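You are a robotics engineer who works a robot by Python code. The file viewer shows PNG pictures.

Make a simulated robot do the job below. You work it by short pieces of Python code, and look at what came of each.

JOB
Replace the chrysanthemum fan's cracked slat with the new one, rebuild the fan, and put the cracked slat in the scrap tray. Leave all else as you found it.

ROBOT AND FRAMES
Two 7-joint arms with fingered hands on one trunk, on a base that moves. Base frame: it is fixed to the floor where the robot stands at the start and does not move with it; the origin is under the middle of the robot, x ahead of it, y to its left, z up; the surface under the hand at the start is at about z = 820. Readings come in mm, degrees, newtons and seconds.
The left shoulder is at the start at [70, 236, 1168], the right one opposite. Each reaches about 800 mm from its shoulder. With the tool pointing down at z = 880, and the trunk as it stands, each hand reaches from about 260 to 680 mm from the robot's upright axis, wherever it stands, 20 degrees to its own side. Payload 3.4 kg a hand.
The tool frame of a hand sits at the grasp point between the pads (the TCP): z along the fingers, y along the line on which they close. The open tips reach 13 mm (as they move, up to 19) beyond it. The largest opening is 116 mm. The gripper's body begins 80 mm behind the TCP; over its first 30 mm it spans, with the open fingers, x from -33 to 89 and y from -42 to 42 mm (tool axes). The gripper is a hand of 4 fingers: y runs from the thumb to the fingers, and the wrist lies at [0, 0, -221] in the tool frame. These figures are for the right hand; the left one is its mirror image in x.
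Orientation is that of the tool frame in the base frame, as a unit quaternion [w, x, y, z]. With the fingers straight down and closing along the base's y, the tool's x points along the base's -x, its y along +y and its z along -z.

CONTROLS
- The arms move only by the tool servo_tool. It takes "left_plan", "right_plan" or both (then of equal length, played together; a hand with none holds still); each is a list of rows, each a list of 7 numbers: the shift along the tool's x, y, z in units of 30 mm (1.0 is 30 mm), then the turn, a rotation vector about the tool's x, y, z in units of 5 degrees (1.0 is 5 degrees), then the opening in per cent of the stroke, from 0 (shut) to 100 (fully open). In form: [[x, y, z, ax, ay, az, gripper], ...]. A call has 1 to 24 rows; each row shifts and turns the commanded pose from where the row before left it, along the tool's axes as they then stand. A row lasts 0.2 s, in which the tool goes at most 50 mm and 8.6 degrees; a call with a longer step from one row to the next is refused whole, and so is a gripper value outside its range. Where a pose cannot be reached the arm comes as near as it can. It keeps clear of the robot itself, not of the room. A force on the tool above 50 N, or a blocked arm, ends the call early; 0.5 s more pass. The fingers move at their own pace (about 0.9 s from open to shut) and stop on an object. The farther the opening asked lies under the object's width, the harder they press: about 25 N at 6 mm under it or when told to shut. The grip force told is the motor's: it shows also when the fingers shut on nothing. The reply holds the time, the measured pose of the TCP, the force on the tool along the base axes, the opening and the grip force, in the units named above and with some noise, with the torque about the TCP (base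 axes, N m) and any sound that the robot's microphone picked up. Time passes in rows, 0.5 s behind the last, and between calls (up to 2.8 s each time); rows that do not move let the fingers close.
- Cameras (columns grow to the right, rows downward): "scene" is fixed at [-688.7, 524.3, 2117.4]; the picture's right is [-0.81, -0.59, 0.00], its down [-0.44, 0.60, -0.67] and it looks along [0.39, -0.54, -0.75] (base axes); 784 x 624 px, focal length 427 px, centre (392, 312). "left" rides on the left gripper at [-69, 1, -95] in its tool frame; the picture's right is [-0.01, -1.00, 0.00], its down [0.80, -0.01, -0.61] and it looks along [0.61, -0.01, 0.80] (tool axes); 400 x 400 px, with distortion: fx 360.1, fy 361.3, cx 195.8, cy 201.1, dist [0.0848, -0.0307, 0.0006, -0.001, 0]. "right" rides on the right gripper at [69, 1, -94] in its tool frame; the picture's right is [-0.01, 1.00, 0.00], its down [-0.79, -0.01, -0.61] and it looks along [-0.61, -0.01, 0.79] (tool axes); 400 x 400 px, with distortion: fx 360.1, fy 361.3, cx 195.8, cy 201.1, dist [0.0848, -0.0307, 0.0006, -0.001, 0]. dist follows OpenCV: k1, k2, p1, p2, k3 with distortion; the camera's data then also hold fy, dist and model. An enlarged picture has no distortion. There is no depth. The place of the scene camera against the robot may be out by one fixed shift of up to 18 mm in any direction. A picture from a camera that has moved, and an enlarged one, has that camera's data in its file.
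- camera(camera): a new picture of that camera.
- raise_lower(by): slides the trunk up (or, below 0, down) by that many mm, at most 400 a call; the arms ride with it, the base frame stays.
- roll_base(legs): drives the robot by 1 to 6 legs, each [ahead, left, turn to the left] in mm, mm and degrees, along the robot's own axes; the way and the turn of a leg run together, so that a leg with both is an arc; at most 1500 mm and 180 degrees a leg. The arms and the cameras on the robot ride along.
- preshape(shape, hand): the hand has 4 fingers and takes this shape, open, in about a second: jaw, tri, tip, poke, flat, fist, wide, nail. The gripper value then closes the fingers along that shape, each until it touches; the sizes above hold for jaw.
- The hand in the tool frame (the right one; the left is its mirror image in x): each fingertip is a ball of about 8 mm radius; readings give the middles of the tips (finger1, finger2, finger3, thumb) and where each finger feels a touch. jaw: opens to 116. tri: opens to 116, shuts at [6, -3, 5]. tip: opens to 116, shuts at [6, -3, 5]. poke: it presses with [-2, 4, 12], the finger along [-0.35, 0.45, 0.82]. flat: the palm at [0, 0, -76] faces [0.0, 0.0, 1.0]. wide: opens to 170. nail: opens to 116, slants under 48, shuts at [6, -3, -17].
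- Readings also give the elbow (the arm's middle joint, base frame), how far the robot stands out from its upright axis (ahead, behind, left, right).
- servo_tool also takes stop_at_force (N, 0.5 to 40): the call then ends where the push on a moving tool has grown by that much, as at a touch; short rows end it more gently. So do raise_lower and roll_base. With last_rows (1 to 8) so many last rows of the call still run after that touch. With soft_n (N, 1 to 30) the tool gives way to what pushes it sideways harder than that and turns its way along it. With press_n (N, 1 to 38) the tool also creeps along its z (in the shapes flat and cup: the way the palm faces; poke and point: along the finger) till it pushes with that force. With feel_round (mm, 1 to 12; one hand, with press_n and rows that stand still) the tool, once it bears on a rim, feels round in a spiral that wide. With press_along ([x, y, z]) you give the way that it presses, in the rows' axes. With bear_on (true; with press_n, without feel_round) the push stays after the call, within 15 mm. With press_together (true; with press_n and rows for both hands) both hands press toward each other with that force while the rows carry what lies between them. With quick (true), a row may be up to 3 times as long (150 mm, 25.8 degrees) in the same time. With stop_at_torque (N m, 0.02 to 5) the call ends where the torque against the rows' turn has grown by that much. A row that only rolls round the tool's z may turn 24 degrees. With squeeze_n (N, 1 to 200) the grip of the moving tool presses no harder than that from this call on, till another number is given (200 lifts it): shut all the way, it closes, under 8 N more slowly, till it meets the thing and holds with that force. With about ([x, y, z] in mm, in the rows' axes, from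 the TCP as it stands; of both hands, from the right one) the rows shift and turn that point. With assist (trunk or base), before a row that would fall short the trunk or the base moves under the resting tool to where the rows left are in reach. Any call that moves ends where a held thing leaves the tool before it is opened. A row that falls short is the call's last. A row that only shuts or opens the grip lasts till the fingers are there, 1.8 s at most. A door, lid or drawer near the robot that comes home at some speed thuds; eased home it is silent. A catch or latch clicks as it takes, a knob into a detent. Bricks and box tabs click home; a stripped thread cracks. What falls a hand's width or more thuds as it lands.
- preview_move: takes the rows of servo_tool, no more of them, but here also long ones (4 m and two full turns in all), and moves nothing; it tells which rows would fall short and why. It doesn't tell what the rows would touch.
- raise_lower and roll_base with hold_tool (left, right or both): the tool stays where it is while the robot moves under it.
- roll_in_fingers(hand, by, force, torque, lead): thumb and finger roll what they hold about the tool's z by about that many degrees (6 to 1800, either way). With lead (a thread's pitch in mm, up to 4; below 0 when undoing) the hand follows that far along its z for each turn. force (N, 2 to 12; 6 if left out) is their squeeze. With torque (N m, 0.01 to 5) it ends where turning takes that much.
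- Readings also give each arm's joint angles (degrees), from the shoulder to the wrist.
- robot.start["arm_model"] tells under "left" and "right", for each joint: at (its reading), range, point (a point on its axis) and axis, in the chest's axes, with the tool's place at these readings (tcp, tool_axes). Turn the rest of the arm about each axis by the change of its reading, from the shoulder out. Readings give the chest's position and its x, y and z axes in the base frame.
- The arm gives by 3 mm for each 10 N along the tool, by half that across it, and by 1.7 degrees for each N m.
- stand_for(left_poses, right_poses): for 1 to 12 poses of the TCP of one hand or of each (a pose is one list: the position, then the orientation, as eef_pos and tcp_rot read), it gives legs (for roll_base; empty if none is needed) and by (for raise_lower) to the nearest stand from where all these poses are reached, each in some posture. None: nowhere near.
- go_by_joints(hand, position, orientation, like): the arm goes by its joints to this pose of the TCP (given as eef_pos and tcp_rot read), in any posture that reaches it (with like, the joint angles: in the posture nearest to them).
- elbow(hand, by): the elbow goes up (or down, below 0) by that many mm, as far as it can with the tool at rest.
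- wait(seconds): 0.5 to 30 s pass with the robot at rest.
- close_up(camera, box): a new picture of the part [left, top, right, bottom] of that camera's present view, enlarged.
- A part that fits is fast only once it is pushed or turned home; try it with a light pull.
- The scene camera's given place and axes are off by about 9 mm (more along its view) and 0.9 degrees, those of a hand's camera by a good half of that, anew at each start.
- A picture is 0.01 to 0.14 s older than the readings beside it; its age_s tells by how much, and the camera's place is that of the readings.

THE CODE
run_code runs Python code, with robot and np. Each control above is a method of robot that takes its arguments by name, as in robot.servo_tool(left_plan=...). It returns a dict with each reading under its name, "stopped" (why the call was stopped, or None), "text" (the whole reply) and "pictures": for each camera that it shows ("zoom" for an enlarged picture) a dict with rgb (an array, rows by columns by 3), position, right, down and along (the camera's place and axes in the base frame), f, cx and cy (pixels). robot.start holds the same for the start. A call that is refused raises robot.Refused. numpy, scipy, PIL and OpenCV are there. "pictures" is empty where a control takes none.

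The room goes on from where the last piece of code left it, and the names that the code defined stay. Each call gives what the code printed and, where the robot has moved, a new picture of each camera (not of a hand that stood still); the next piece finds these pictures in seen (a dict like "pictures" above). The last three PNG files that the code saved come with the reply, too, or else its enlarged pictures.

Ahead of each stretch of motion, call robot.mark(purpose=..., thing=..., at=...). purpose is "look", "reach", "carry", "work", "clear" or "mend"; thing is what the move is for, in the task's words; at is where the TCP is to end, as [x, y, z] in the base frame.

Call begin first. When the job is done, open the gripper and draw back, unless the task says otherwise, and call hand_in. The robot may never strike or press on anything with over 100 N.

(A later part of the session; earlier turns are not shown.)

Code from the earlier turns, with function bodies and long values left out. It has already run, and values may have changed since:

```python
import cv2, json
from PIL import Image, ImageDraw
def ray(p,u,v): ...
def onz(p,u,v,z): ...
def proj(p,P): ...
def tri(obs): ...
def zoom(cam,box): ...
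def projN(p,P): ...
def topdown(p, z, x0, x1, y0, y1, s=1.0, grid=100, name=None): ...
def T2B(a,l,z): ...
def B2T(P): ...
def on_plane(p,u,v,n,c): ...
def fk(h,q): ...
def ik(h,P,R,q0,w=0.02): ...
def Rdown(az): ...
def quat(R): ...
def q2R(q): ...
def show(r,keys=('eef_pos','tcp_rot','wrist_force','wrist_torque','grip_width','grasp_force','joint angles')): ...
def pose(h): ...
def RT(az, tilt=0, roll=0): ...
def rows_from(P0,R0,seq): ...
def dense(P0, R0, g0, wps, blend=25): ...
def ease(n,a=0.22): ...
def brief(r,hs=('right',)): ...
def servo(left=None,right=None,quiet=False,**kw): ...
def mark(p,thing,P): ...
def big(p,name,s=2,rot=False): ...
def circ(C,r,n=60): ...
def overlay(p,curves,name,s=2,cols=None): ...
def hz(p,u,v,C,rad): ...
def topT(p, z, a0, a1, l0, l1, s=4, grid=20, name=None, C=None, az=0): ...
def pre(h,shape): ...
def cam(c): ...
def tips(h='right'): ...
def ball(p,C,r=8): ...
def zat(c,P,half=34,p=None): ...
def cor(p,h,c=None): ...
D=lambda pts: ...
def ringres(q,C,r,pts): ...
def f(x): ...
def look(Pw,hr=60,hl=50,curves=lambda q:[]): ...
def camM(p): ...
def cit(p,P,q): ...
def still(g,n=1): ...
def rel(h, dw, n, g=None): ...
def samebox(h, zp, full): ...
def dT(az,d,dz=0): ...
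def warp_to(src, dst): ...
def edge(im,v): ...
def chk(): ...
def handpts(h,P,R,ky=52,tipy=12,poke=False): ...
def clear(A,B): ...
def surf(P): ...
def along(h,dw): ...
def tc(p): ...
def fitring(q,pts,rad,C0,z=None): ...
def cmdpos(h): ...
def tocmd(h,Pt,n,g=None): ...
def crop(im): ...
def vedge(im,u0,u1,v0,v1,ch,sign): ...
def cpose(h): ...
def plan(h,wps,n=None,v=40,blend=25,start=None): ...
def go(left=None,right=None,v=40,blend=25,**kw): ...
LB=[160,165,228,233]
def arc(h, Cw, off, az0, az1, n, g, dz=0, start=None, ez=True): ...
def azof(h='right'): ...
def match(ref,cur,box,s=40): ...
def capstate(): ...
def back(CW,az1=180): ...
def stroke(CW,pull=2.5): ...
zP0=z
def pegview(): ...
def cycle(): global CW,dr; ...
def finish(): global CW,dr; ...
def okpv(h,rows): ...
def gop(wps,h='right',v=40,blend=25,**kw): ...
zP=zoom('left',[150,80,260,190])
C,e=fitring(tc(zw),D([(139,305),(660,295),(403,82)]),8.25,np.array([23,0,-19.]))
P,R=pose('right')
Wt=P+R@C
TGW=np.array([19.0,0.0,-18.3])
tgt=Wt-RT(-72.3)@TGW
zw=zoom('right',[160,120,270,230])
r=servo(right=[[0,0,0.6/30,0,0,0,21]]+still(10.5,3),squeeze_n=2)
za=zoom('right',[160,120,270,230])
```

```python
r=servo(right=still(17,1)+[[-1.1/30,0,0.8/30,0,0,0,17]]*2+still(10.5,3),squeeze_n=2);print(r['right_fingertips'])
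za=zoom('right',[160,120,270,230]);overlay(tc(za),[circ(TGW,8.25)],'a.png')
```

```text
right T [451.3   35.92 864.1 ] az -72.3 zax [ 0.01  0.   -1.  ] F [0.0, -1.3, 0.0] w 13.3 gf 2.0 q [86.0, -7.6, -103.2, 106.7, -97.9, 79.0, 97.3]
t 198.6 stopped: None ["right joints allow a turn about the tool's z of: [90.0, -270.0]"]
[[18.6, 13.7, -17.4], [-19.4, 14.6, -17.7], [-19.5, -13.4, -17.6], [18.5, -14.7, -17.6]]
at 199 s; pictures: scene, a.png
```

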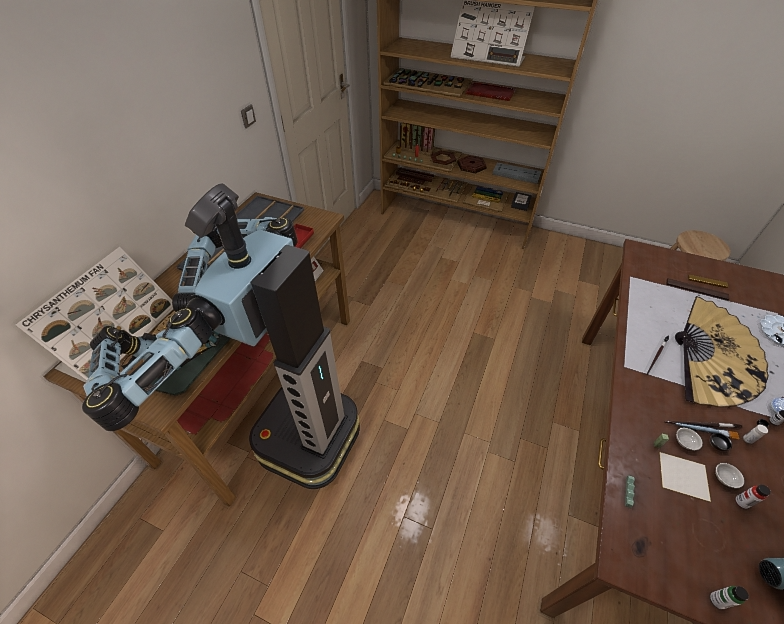

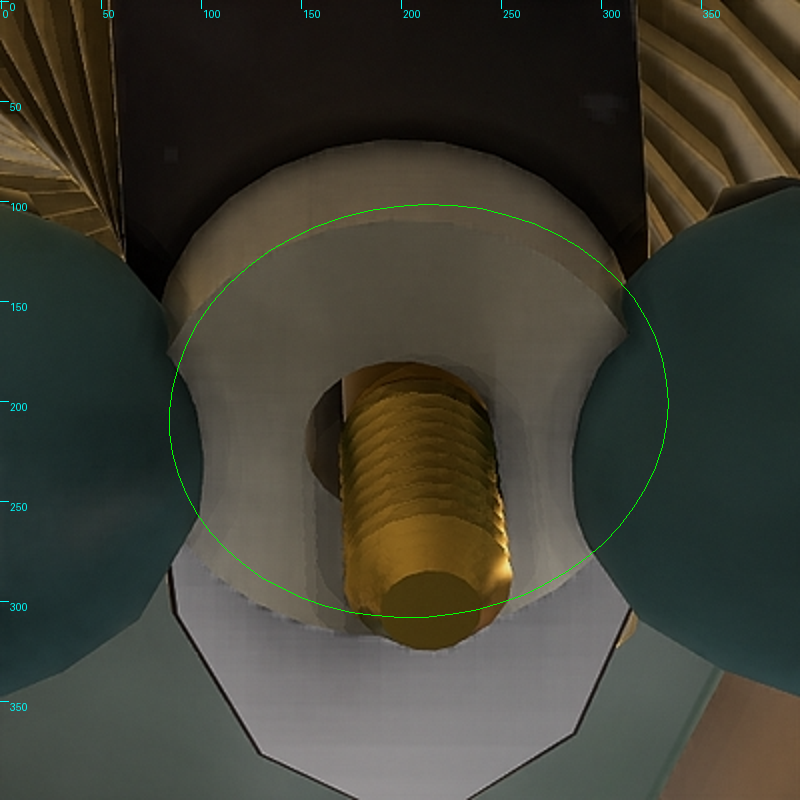

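```python
r=servo(right=rel('right',[0,0,5.5],2));print(r['right_fingertips'])
zb=zoom('right',[160,120,270,230]);z=zoom('left',[140,150,250,260])
Image.fromarray(np.hstack([za['rgb'],zb['rgb'],z['rgb']])).resize((1950,650),Image.BICUBIC).save('a.png')
```

```text
right T [453.1   35.72 869.  ] az -72.3 zax [ 0.01  0.   -1.  ] F [0.5, -0.1, -0.7] w 12.2 gf 0.7 q [86.4, -7.4, -102.6, 107.0, -97.5, 79.4, 97.3]
t 202.5 stopped: None ["right joints allow a turn about the tool's z of: [90.0, -270.0]"]
[[19.3, 13.2, -17.8], [-19.0, 12.9, -19.1], [-18.9, -12.7, -18.2], [19.3, -13.7, -18.5]]
at 202 s; pictures: scene, right, a.png
```

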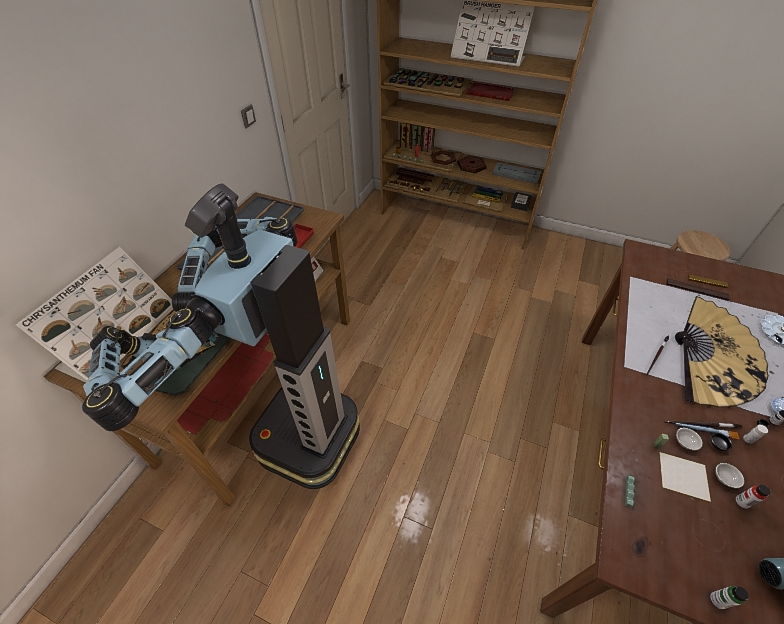

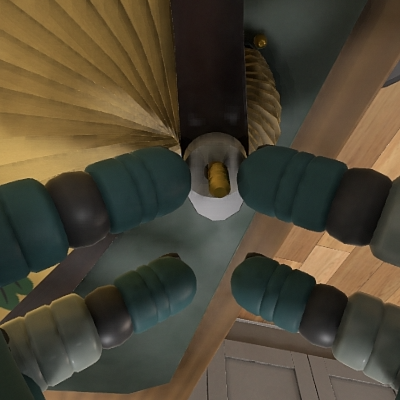

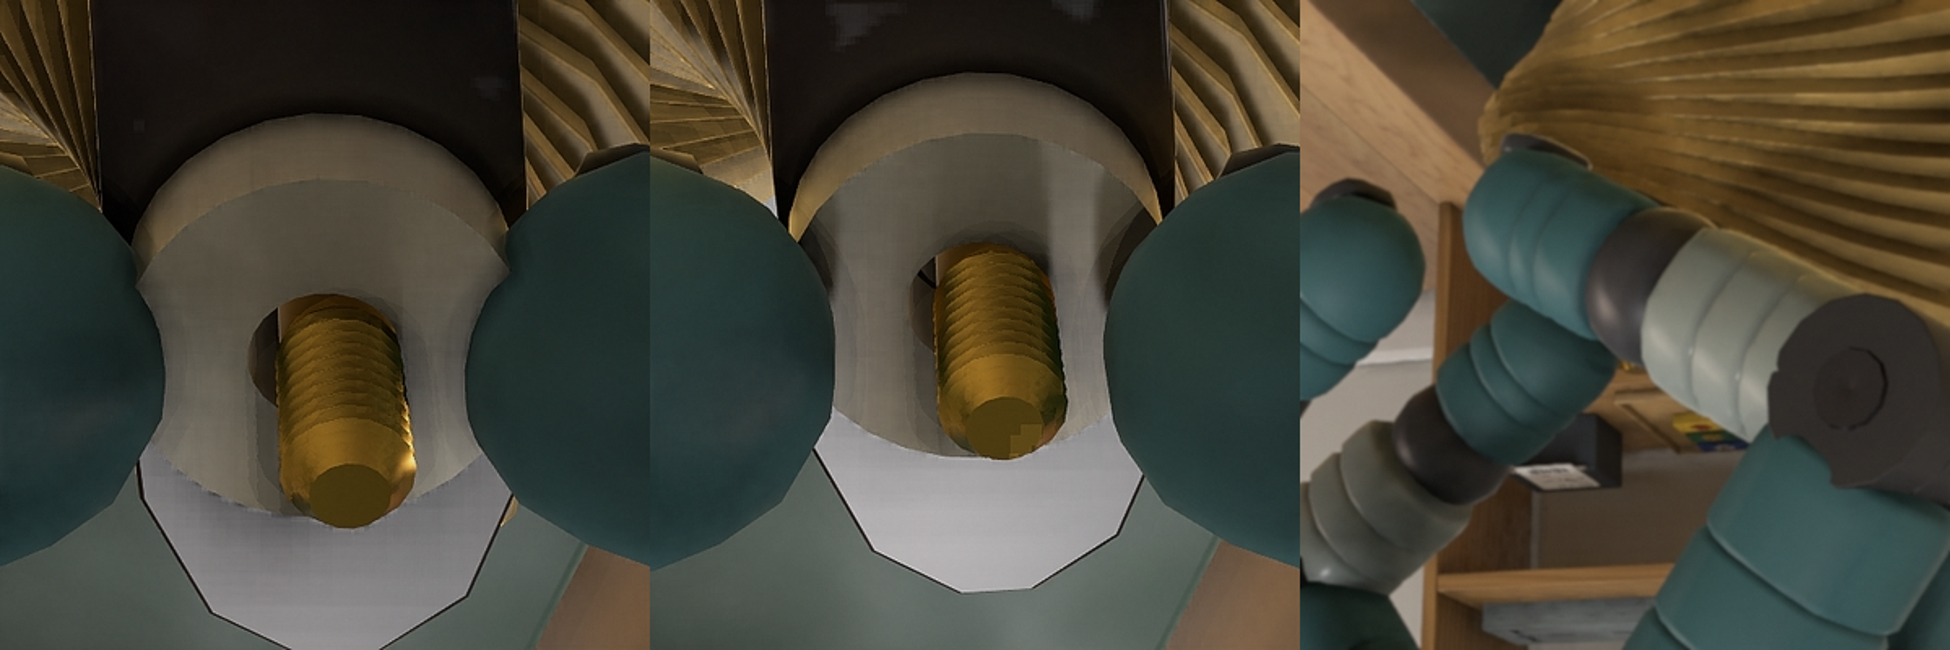

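```python
PINW=Wt*[1,1,0]
def slatpose(azs,rr,z): return PINW+dT(azs,rr,z),RT(azs)
Pg,Rg=slatpose(-69.5,95,890)
mark('reach','top guard with the washer',Pg+[0,0,-24])
P,R=cpose('right')
r=gop([(P+[0,0,20],R,18),(Pg,Rg,18)],v=25,blend=12);print(r['right_fingertips'])
pf=cam('right')
def toptool(p,z,x0,x1,y0,y1,s=5,grid=10,name=None):
    # view on the tool plane z: up = +x, right = +y
    q=tc(p);H=int((x1-x0)*s);W=int((y1-y0)*s)
    X=np.repeat((x1-(np.arange(H)+.5)/s)[:,None],W,1);Y=np.repeat((y0+(np.arange(W)+.5)/s)[None],H,0)
    u,v=projN(q,np.stack([X,Y,np.full_like(X,z)],-1))
    im=cv2.remap(np.ascontiguousarray(p['rgb']),u.astype('f4'),v.astype('f4'),cv2.INTER_CUBIC)
    if not grid:return im
    I=Image.fromarray(im);d=ImageDraw.Draw(I,'RGBA')
    for x in np.arange(np.ceil(x0/grid)*grid,x1,grid):
        d.line([(0,(x1-x)*s),(W,(x1-x)*s)],fill=(0,255,255,70));d.text((2,(x1-x)*s),str(int(x)),fill=(255,255,255))
    for y in np.arange(np.ceil(y0/grid)*grid,y1,grid):
        d.line([((y-y0)*s,0),((y-y0)*s,H)],fill=(0,255,255,70));d.text(((y-y0)*s+2,2),str(int(y)),fill=(255,255,255))
    if name:I.save(name)
    return I
toptool(pf,pose('right')[0][2]-878,-130,60,-50,50,5,10,'a.png')
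```

```text
right T [490.2  -73.81 891.4 ] az -69.4 zax [-0.  0. -1.] F [0.7, 0.3, -0.5] w 21.6 gf 0.1 q [91.0, 17.9, -102.3, 125.1, -96.3, 79.5, 86.7]
t 204.4 stopped: None ["right joints allow a turn about the tool's z of: [90.0, -250.0]"]
[[18.7, 17.6, -17.7], [-18.6, 18.2, -18.2], [-19.1, -19.2, -16.3], [18.7, -18.9, -17.9]]
at 204 s; pictures: scene, right, a.png
```

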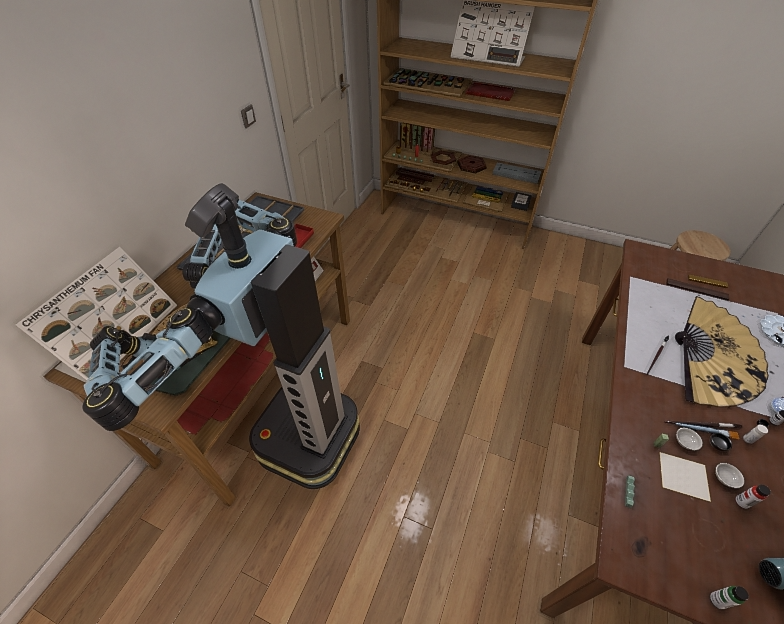

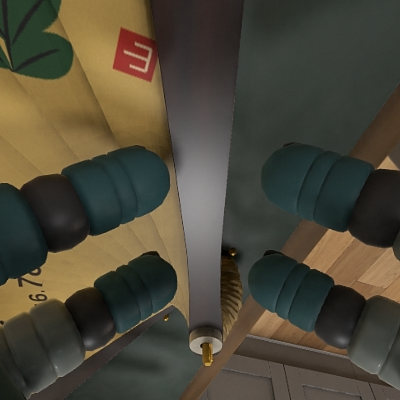

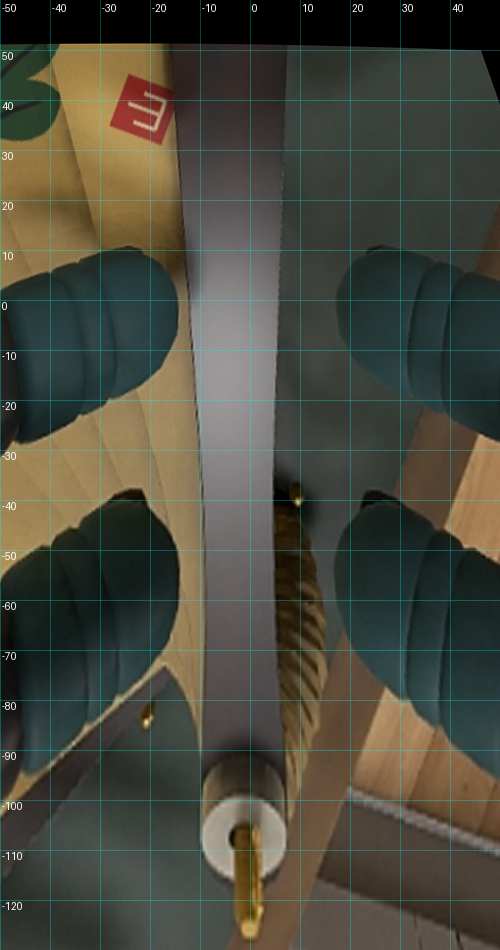

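```python
P,R=pose('right');Pg=P+R@[0,-3.3,0];Pg[2]=870.5;Rg=RT(-68.3)
r=gop([(Pg+[0,0,6],Rg,15.5),(Pg,Rg,15.5)],v=12,blend=5)
toptool(cam('right'),pose('right')[0][2]-878,-110,50,-45,45,5,10,'b.png')
r=servo(right=still(15.5,5),press_n=3);print(r['right_fingertips'])
toptool(cam('right'),pose('right')[0][2]-878,-110,50,-45,45,5,10,'a.png')
p=cam('left');z=zat('left',pose('right')[0]+[0,0,8],45,p);big(z,'c.png')
```

```text
right T [493.53 -71.79 870.5 ] az -68.4 zax [-0. -0. -1.] F [-0.1, 0.0, 0.0] w 19.1 gf 0.1 q [89.0, 16.8, -104.7, 123.2, -99.2, 77.9, 85.3]
t 205.3 stopped: None ["right joints allow a turn about the tool's z of: [90.0, -250.0]"]
right T [492.89 -71.44 866.  ] az -68.4 zax [-0. -0. -1.] F [0.9, -0.8, -0.6] w 18.5 gf 0.0 q [88.6, 16.7, -105.3, 122.9, -99.9, 77.6, 85.4]
t 206.6 stopped: None ["right joints allow a turn about the tool's z of: [90.0, -250.0]"]
[[19.3, 16.5, -18.2], [-19.3, 17.4, -17.1], [-19.6, -16.7, -17.1], [18.7, -16.9, -18.2]]
at 207 s; pictures: scene, right, b.png, a.png, c.png
```

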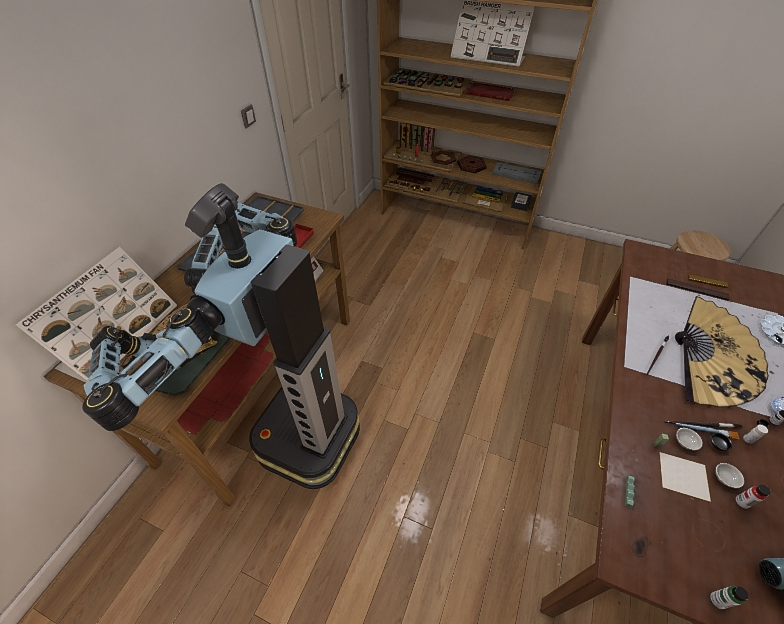

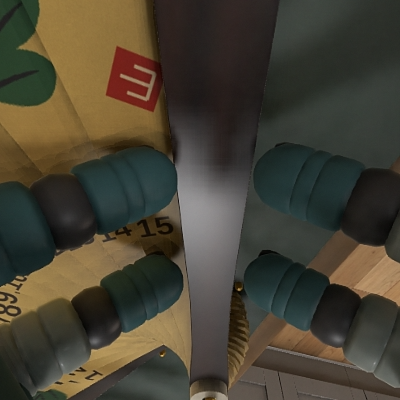

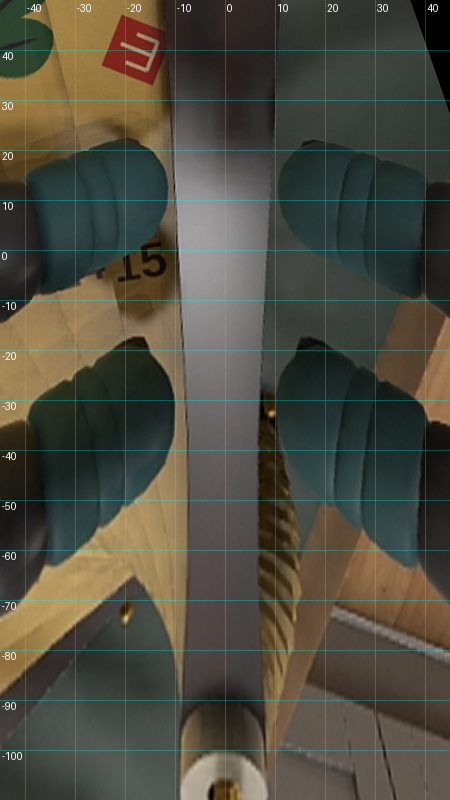

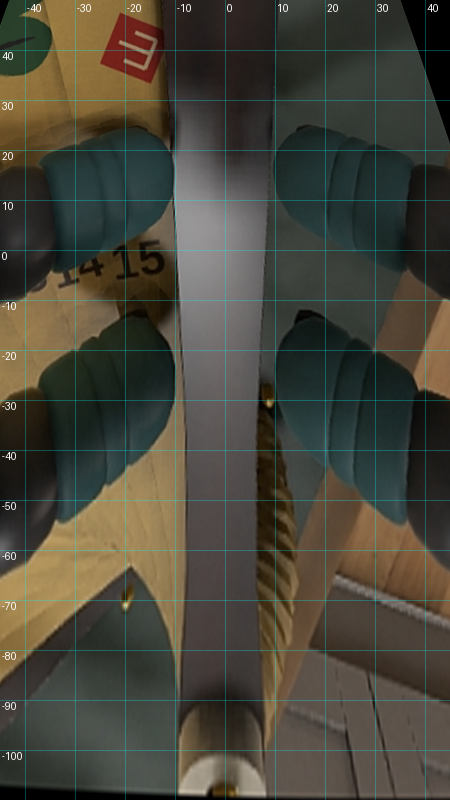

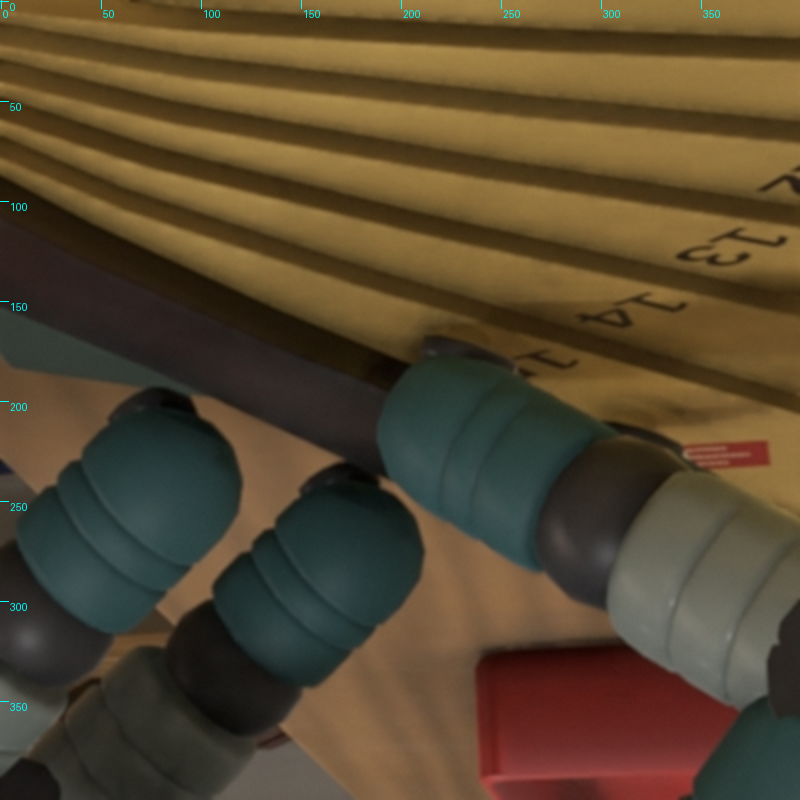

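```python
r=servo(right=still(15.5,5),press_n=3);print(r['right_fingertips'])
p=cam('left');z0=zat('left',pose('right')[0]+[0,0,8],45,p)
def snap(name='a.png'):
    zr_=zoom('right',[130,110,300,280]);zl_=zat('left',pose('right')[0]+[0,0,8],45);zp=zoom('left',LB)
    Image.fromarray(np.hstack([zr_['rgb'],zl_['rgb'],zp['rgb']])).resize((1950,650),Image.BICUBIC).save(name);return zr_,zl_,zp
snap('b.png')
if r['right_wrist_force'][2]>1.5:
    mark('carry','top guard with the washer',pose('right')[0]+[0,0,30])
    r=servo(right=still(0,4),press_n=3,squeeze_n=5);print(r['right_fingertips'])
    snap('a.png')
```

```text
right T [492.87 -70.62 864.4 ] az -68.4 zax [-0.  0. -1.] F [1.0, -0.3, 2.3] w 17.8 gf 0.1 q [88.4, 16.6, -105.5, 122.8, -100.2, 77.4, 85.4]
t 207.9 stopped: None ['right_touch: [-, -, [-19.5, -14.9, -8.3], [19.3, -14.0, -8.8]]', "right joints allow a turn about the tool's z of: [90.0, -250.0]"]
[[18.8, 16.9, -16.8], [-19.3, 17.4, -17.1], [-18.8, -17.1, -18.0], [18.7, -16.9, -18.2]]
right T [493.36 -70.22 864.6 ] az -68.1 zax [ 0.  0. -1.] F [3.9, 1.9, 3.2] w 5.9 gf 5.0 q [88.4, 16.6, -105.4, 122.8, -100.2, 77.5, 85.3]
t 212.7 stopped: None ['right_touch: [[20.7, 11.0, -11.0], [-16.0, 10.6, -11.4], [-13.9, -6.0, -10.8], [22.1, -7.4, -10.0]]', "right joints allow a turn about the tool's z of: [90.0, -250.0]"]
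[[19.0, 10.0, -18.0], [-19.1, 8.6, -19.5], [-18.4, -9.1, -19.3], [18.4, -11.0, -17.9]]
at 213 s; pictures: scene, right, b.png, a.png
```

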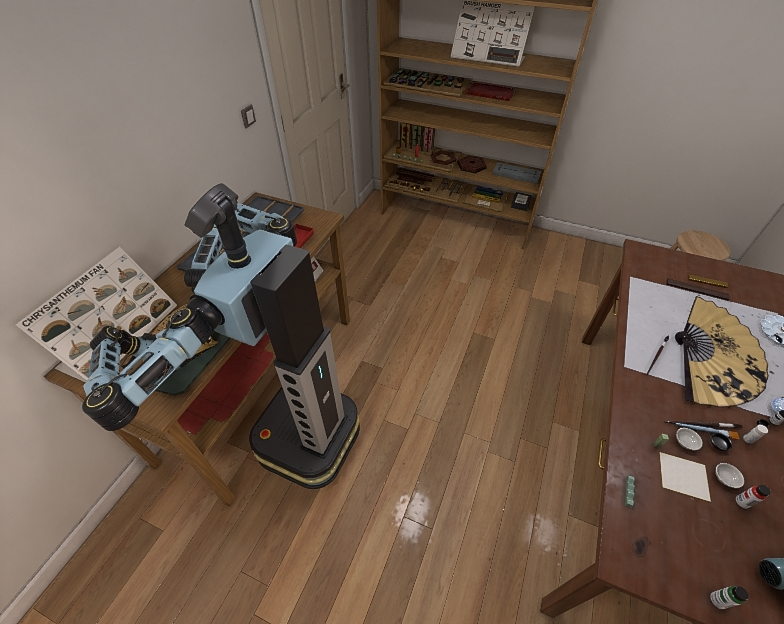

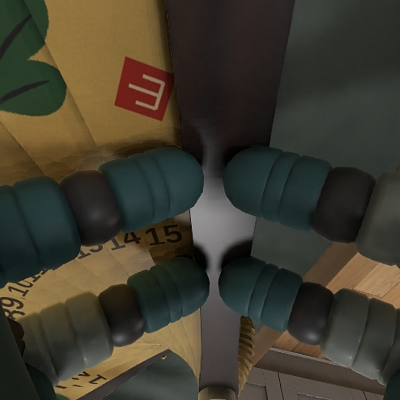

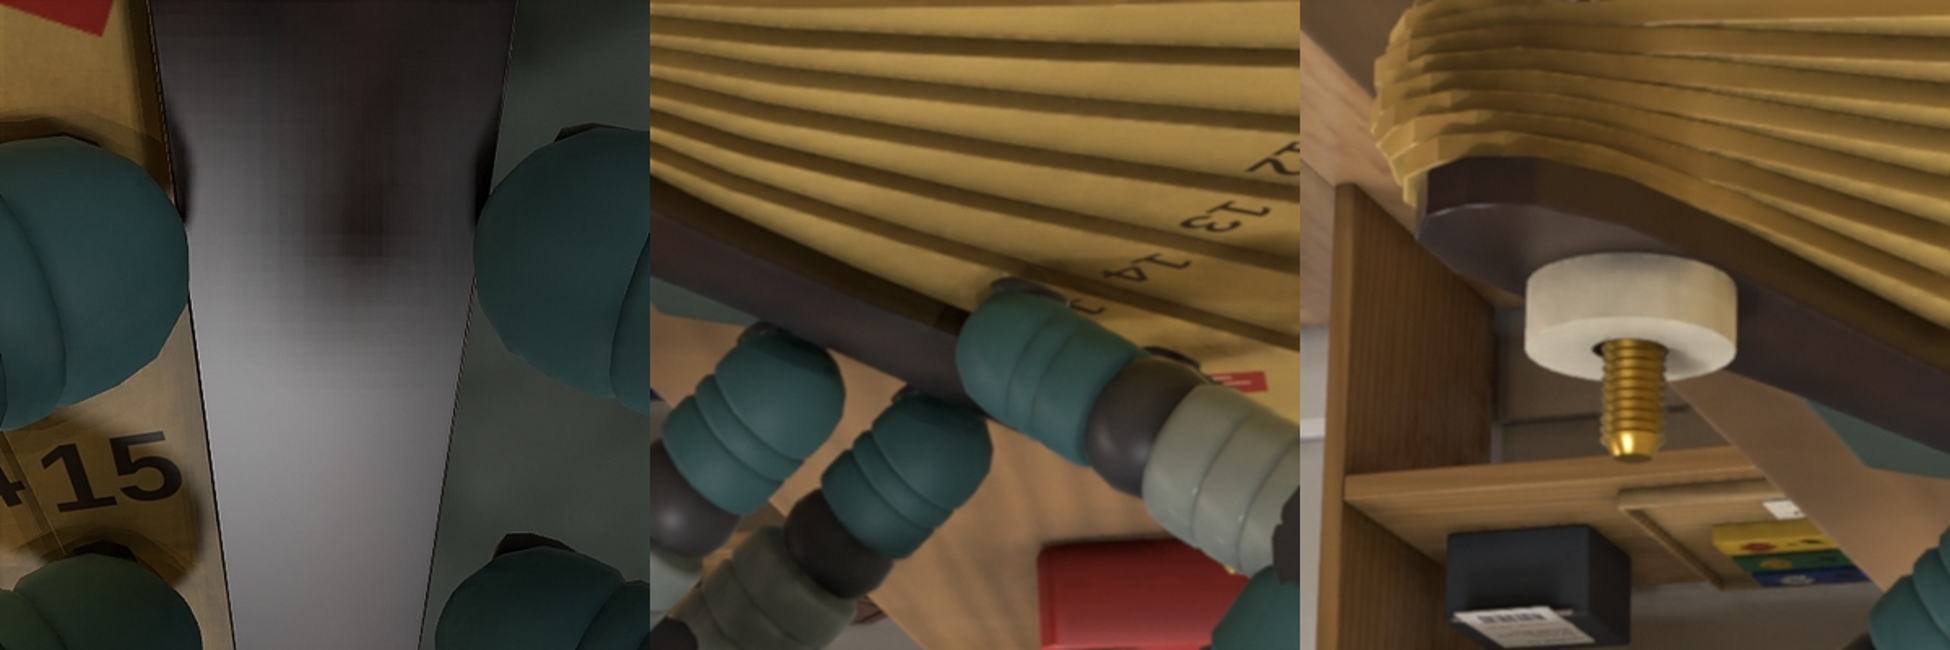

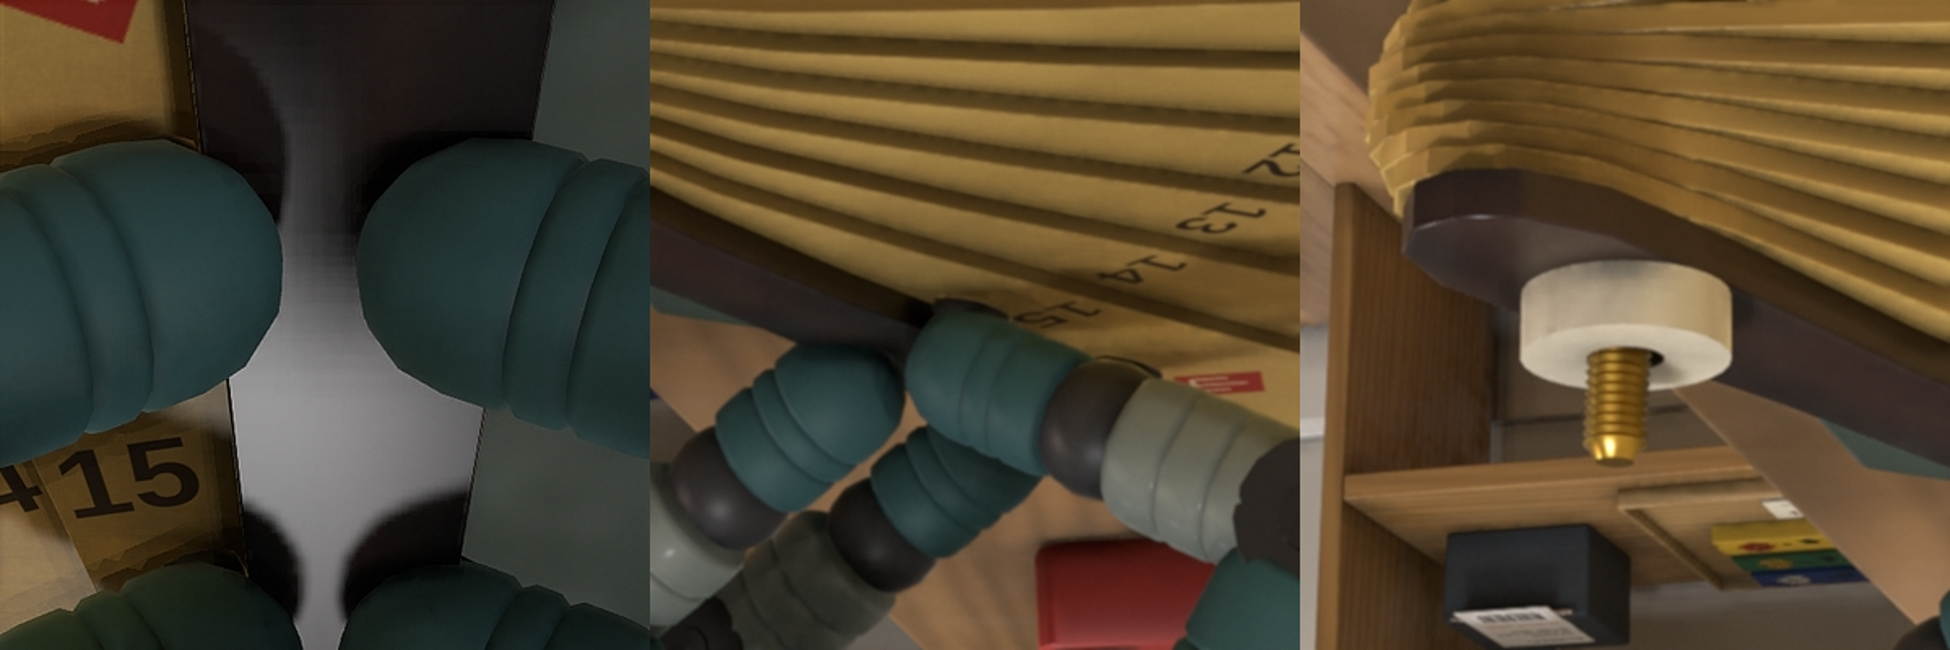

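```python
r=servo(right=[[0,-2.0/30,-1.0/30,0,0,0,0]]+[[0,0,-2/30,0,0,0,0]]*2+still(0,2));print(r['right_fingertips'])
snap('a.png')
```

```text
right T [494.56 -70.38 869.5 ] az -68.1 zax [-0.  0. -1.] F [1.3, 1.5, -1.2] w 2.8 gf 5.0 q [88.8, 16.7, -104.8, 122.7, -99.4, 77.8, 85.0]
t 213.8 stopped: None ['right_touch: [[20.2, 9.9, -12.4], [-20.7, 9.5, -12.5], [-14.8, -3.0, -13.4], [23.1, -5.8, -8.4]]', "right joints allow a turn about the tool's z of: [90.0, -250.0]"]
[[19.7, 6.4, -18.9], [-18.8, 8.5, -19.1], [-18.8, -7.7, -19.4], [19.5, -9.3, -18.2]]
at 214 s; pictures: scene, right, a.png
```

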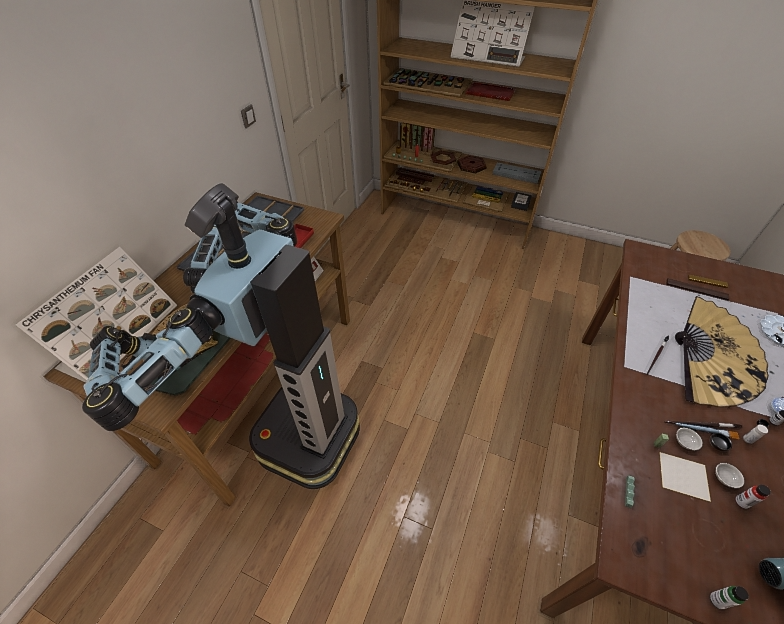

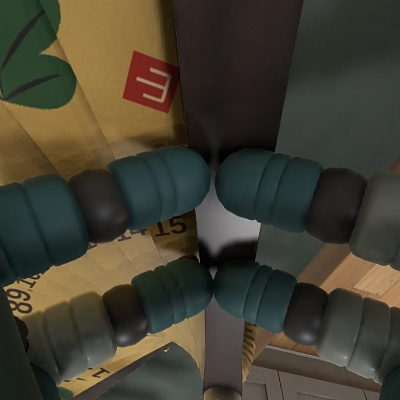

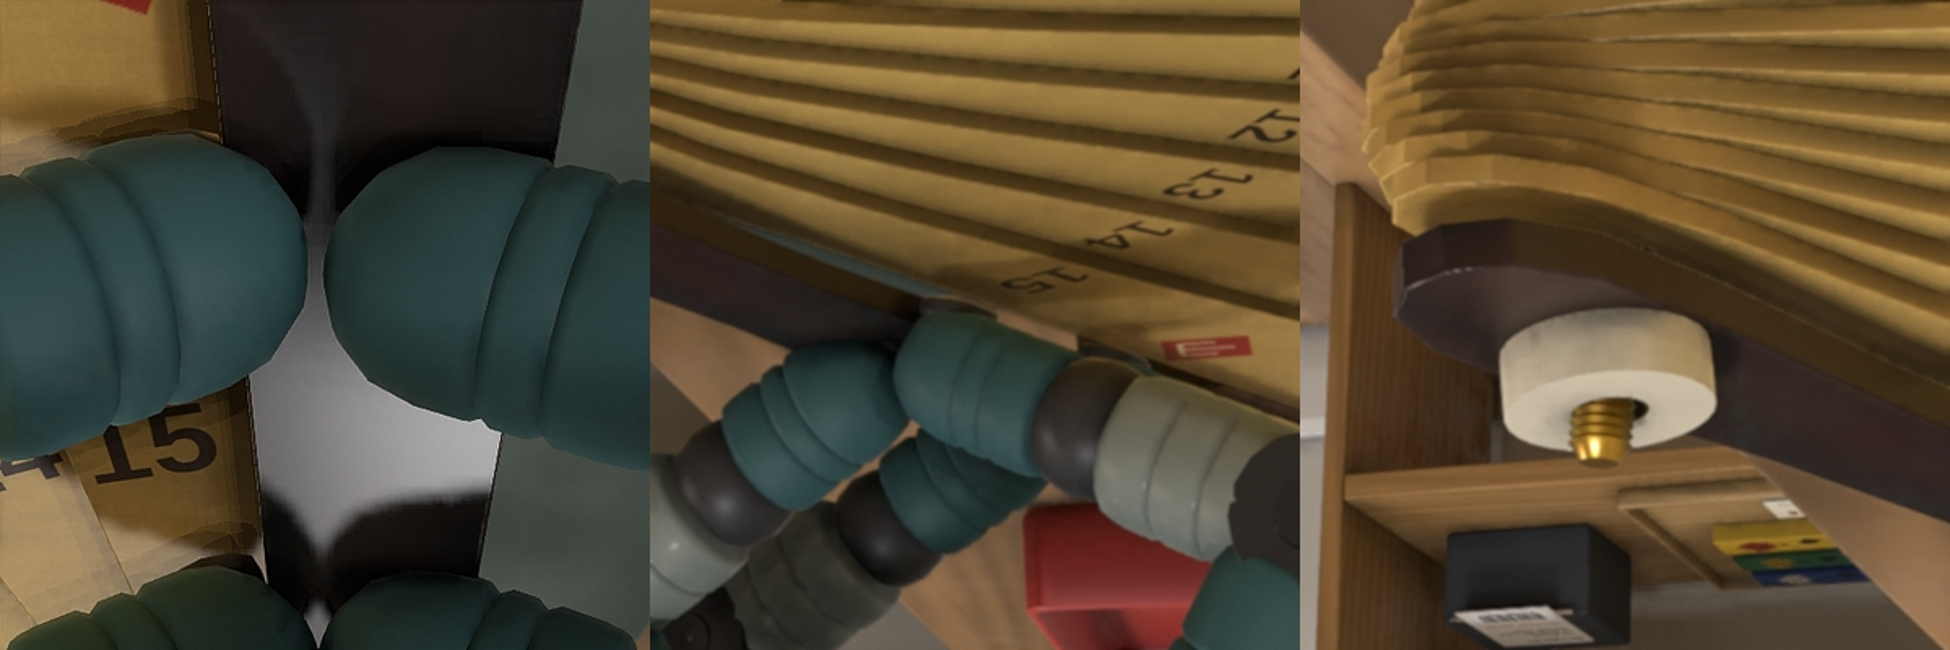

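```python
r=servo(right=[[0,-1.5/30,-1.0/30,0,0,0,0]]*2+[[0,0,-3/30,0,0,0,0]]+still(0,2));print(r['right_fingertips'])
snap('a.png')
zP=zoom('left',[150,80,260,190]);Image.fromarray(np.hstack([zP0['rgb'],zP['rgb']])).resize((1400,700),Image.BICUBIC).save('b.png')
```

```text
right T [499.01 -69.73 874.3 ] az -68.3 zax [-0.  0. -1.] F [-0.9, -0.4, 0.7] w 0.0 gf 5.0 q [89.2, 16.7, -104.1, 122.3, -98.5, 78.3, 84.4]
t 215.4 stopped: stopped in row 5 (right hand): the held thing left the tool; the commanded pose is now the measured one ["right joints allow a turn about the tool's z of: [90.0, -250.0]", 'stopped in row 5 (right hand): the held thing left the tool; the commanded pose is now the measured one']
[[18.5, 5.6, -19.3], [-17.9, 5.8, -18.4], [-18.7, -7.0, -18.7], [18.9, -6.9, -19.4]]
at 215 s; pictures: scene, right, a.png, b.png
```

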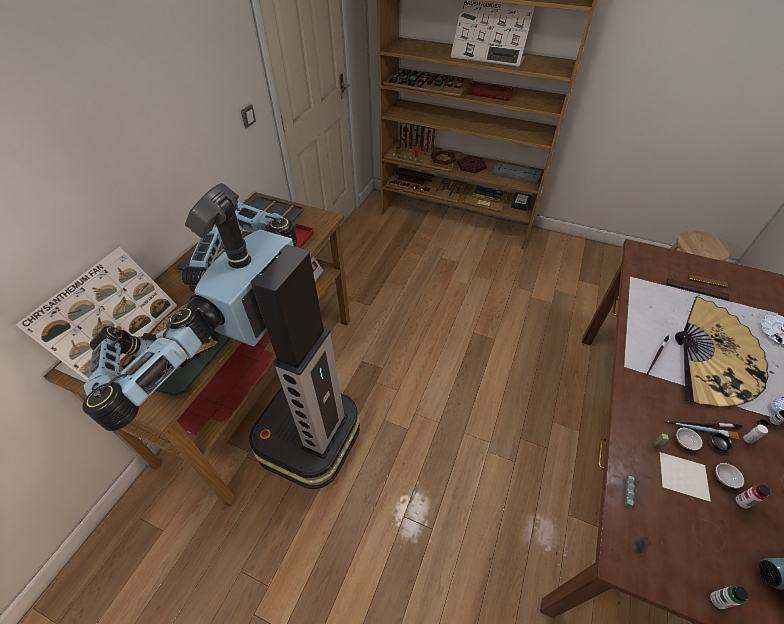

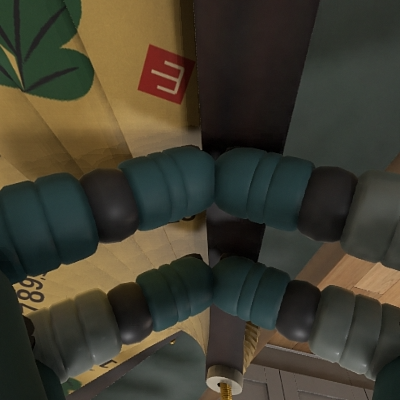

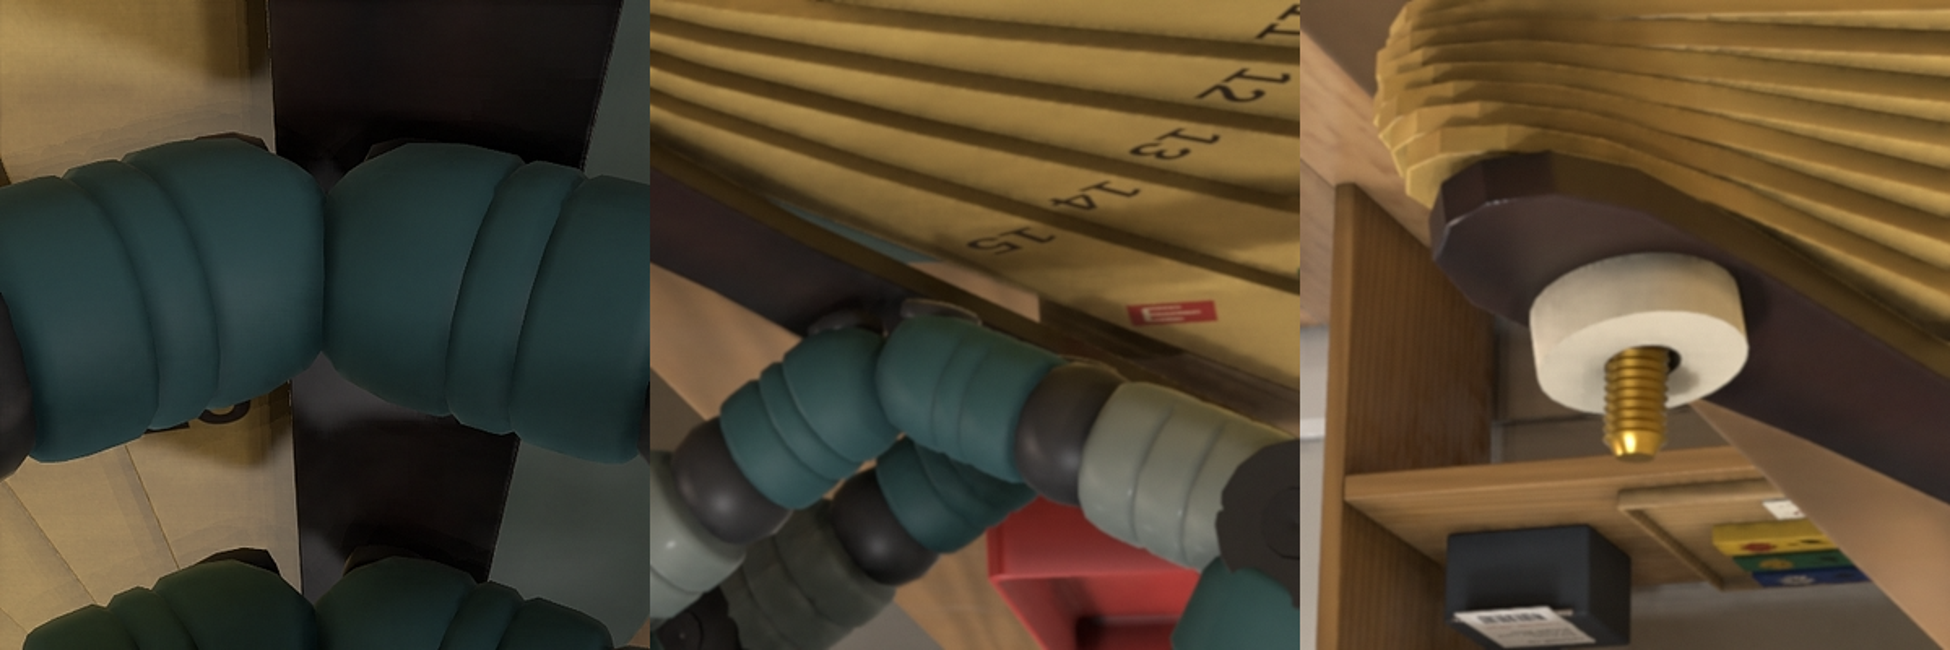

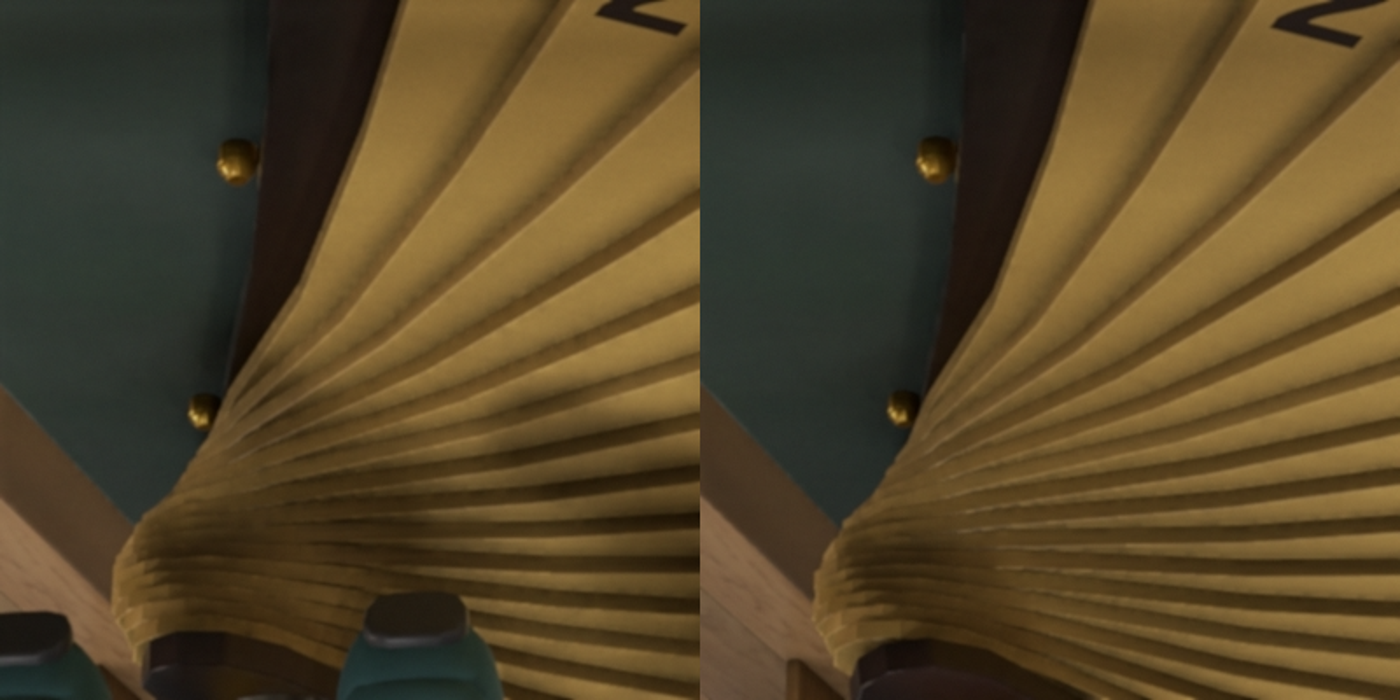

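```python
p=cam('left');big(p,'b.png')
z=zoom('left',[285,205,375,295]);big(z,'a.png')
z1=zoom('scene',[195,275,255,323]);Image.fromarray(z1['rgb']).save('c.png')
```

```text
at 215 s; pictures: b.png, a.png, c.png
```

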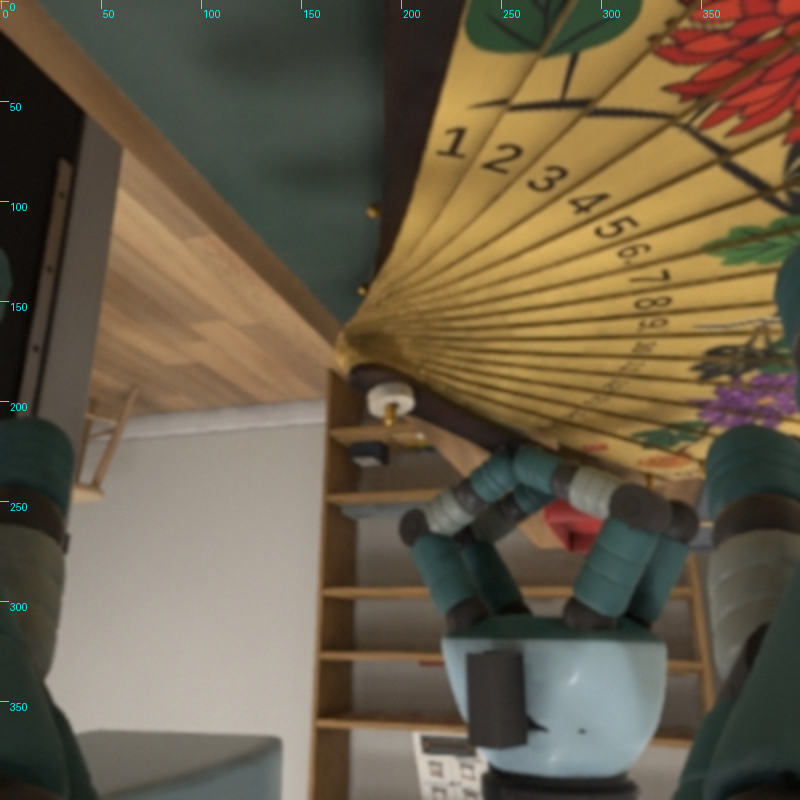

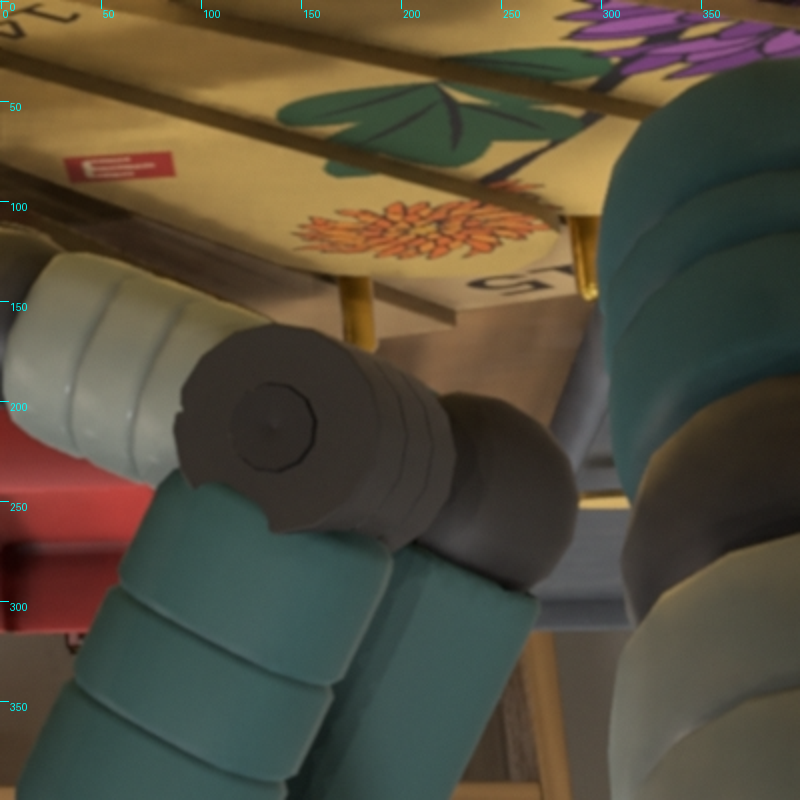

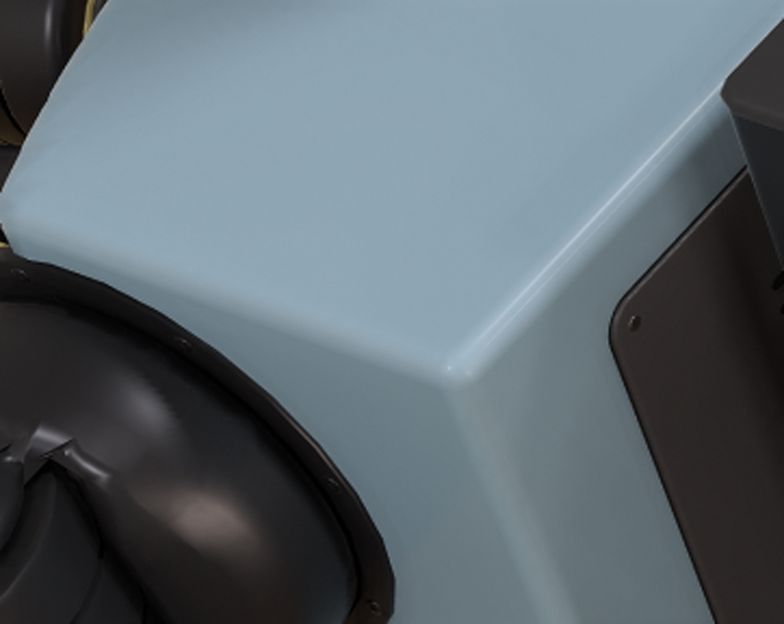

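```python
mark('mend','top guard with the washer',PINW+dT(-72,125,872))
P,R=cpose('right');Pg,Rg=slatpose(-71.5,125,893)
r=gop([(P+[0,0,12],R,0),(Pg,Rg,24)],v=20,blend=8);print(r['right_fingertips'])
pf=cam('right')
toptool(pf,pose('right')[0][2]-885,-140,55,-45,45,5,10,'a.png')
z=zoom('left',[240,195,360,315]);big(z,'b.png')
```

```text
right T [ 497.52 -103.42  893.9 ] az -71.6 zax [-0.  0. -1.] F [0.3, 0.6, 0.2] w 26.7 gf 0.1 q [91.5, 25.0, -102.7, 129.1, -96.7, 79.6, 85.7]
t 216.6 stopped: None ["right joints allow a turn about the tool's z of: [90.0, -250.0]"]
[[19.0, 22.2, -16.9], [-18.7, 21.6, -18.0], [-19.0, -21.7, -17.2], [18.9, -22.0, -17.1]]
at 217 s; pictures: scene, right, a.png, b.png
```

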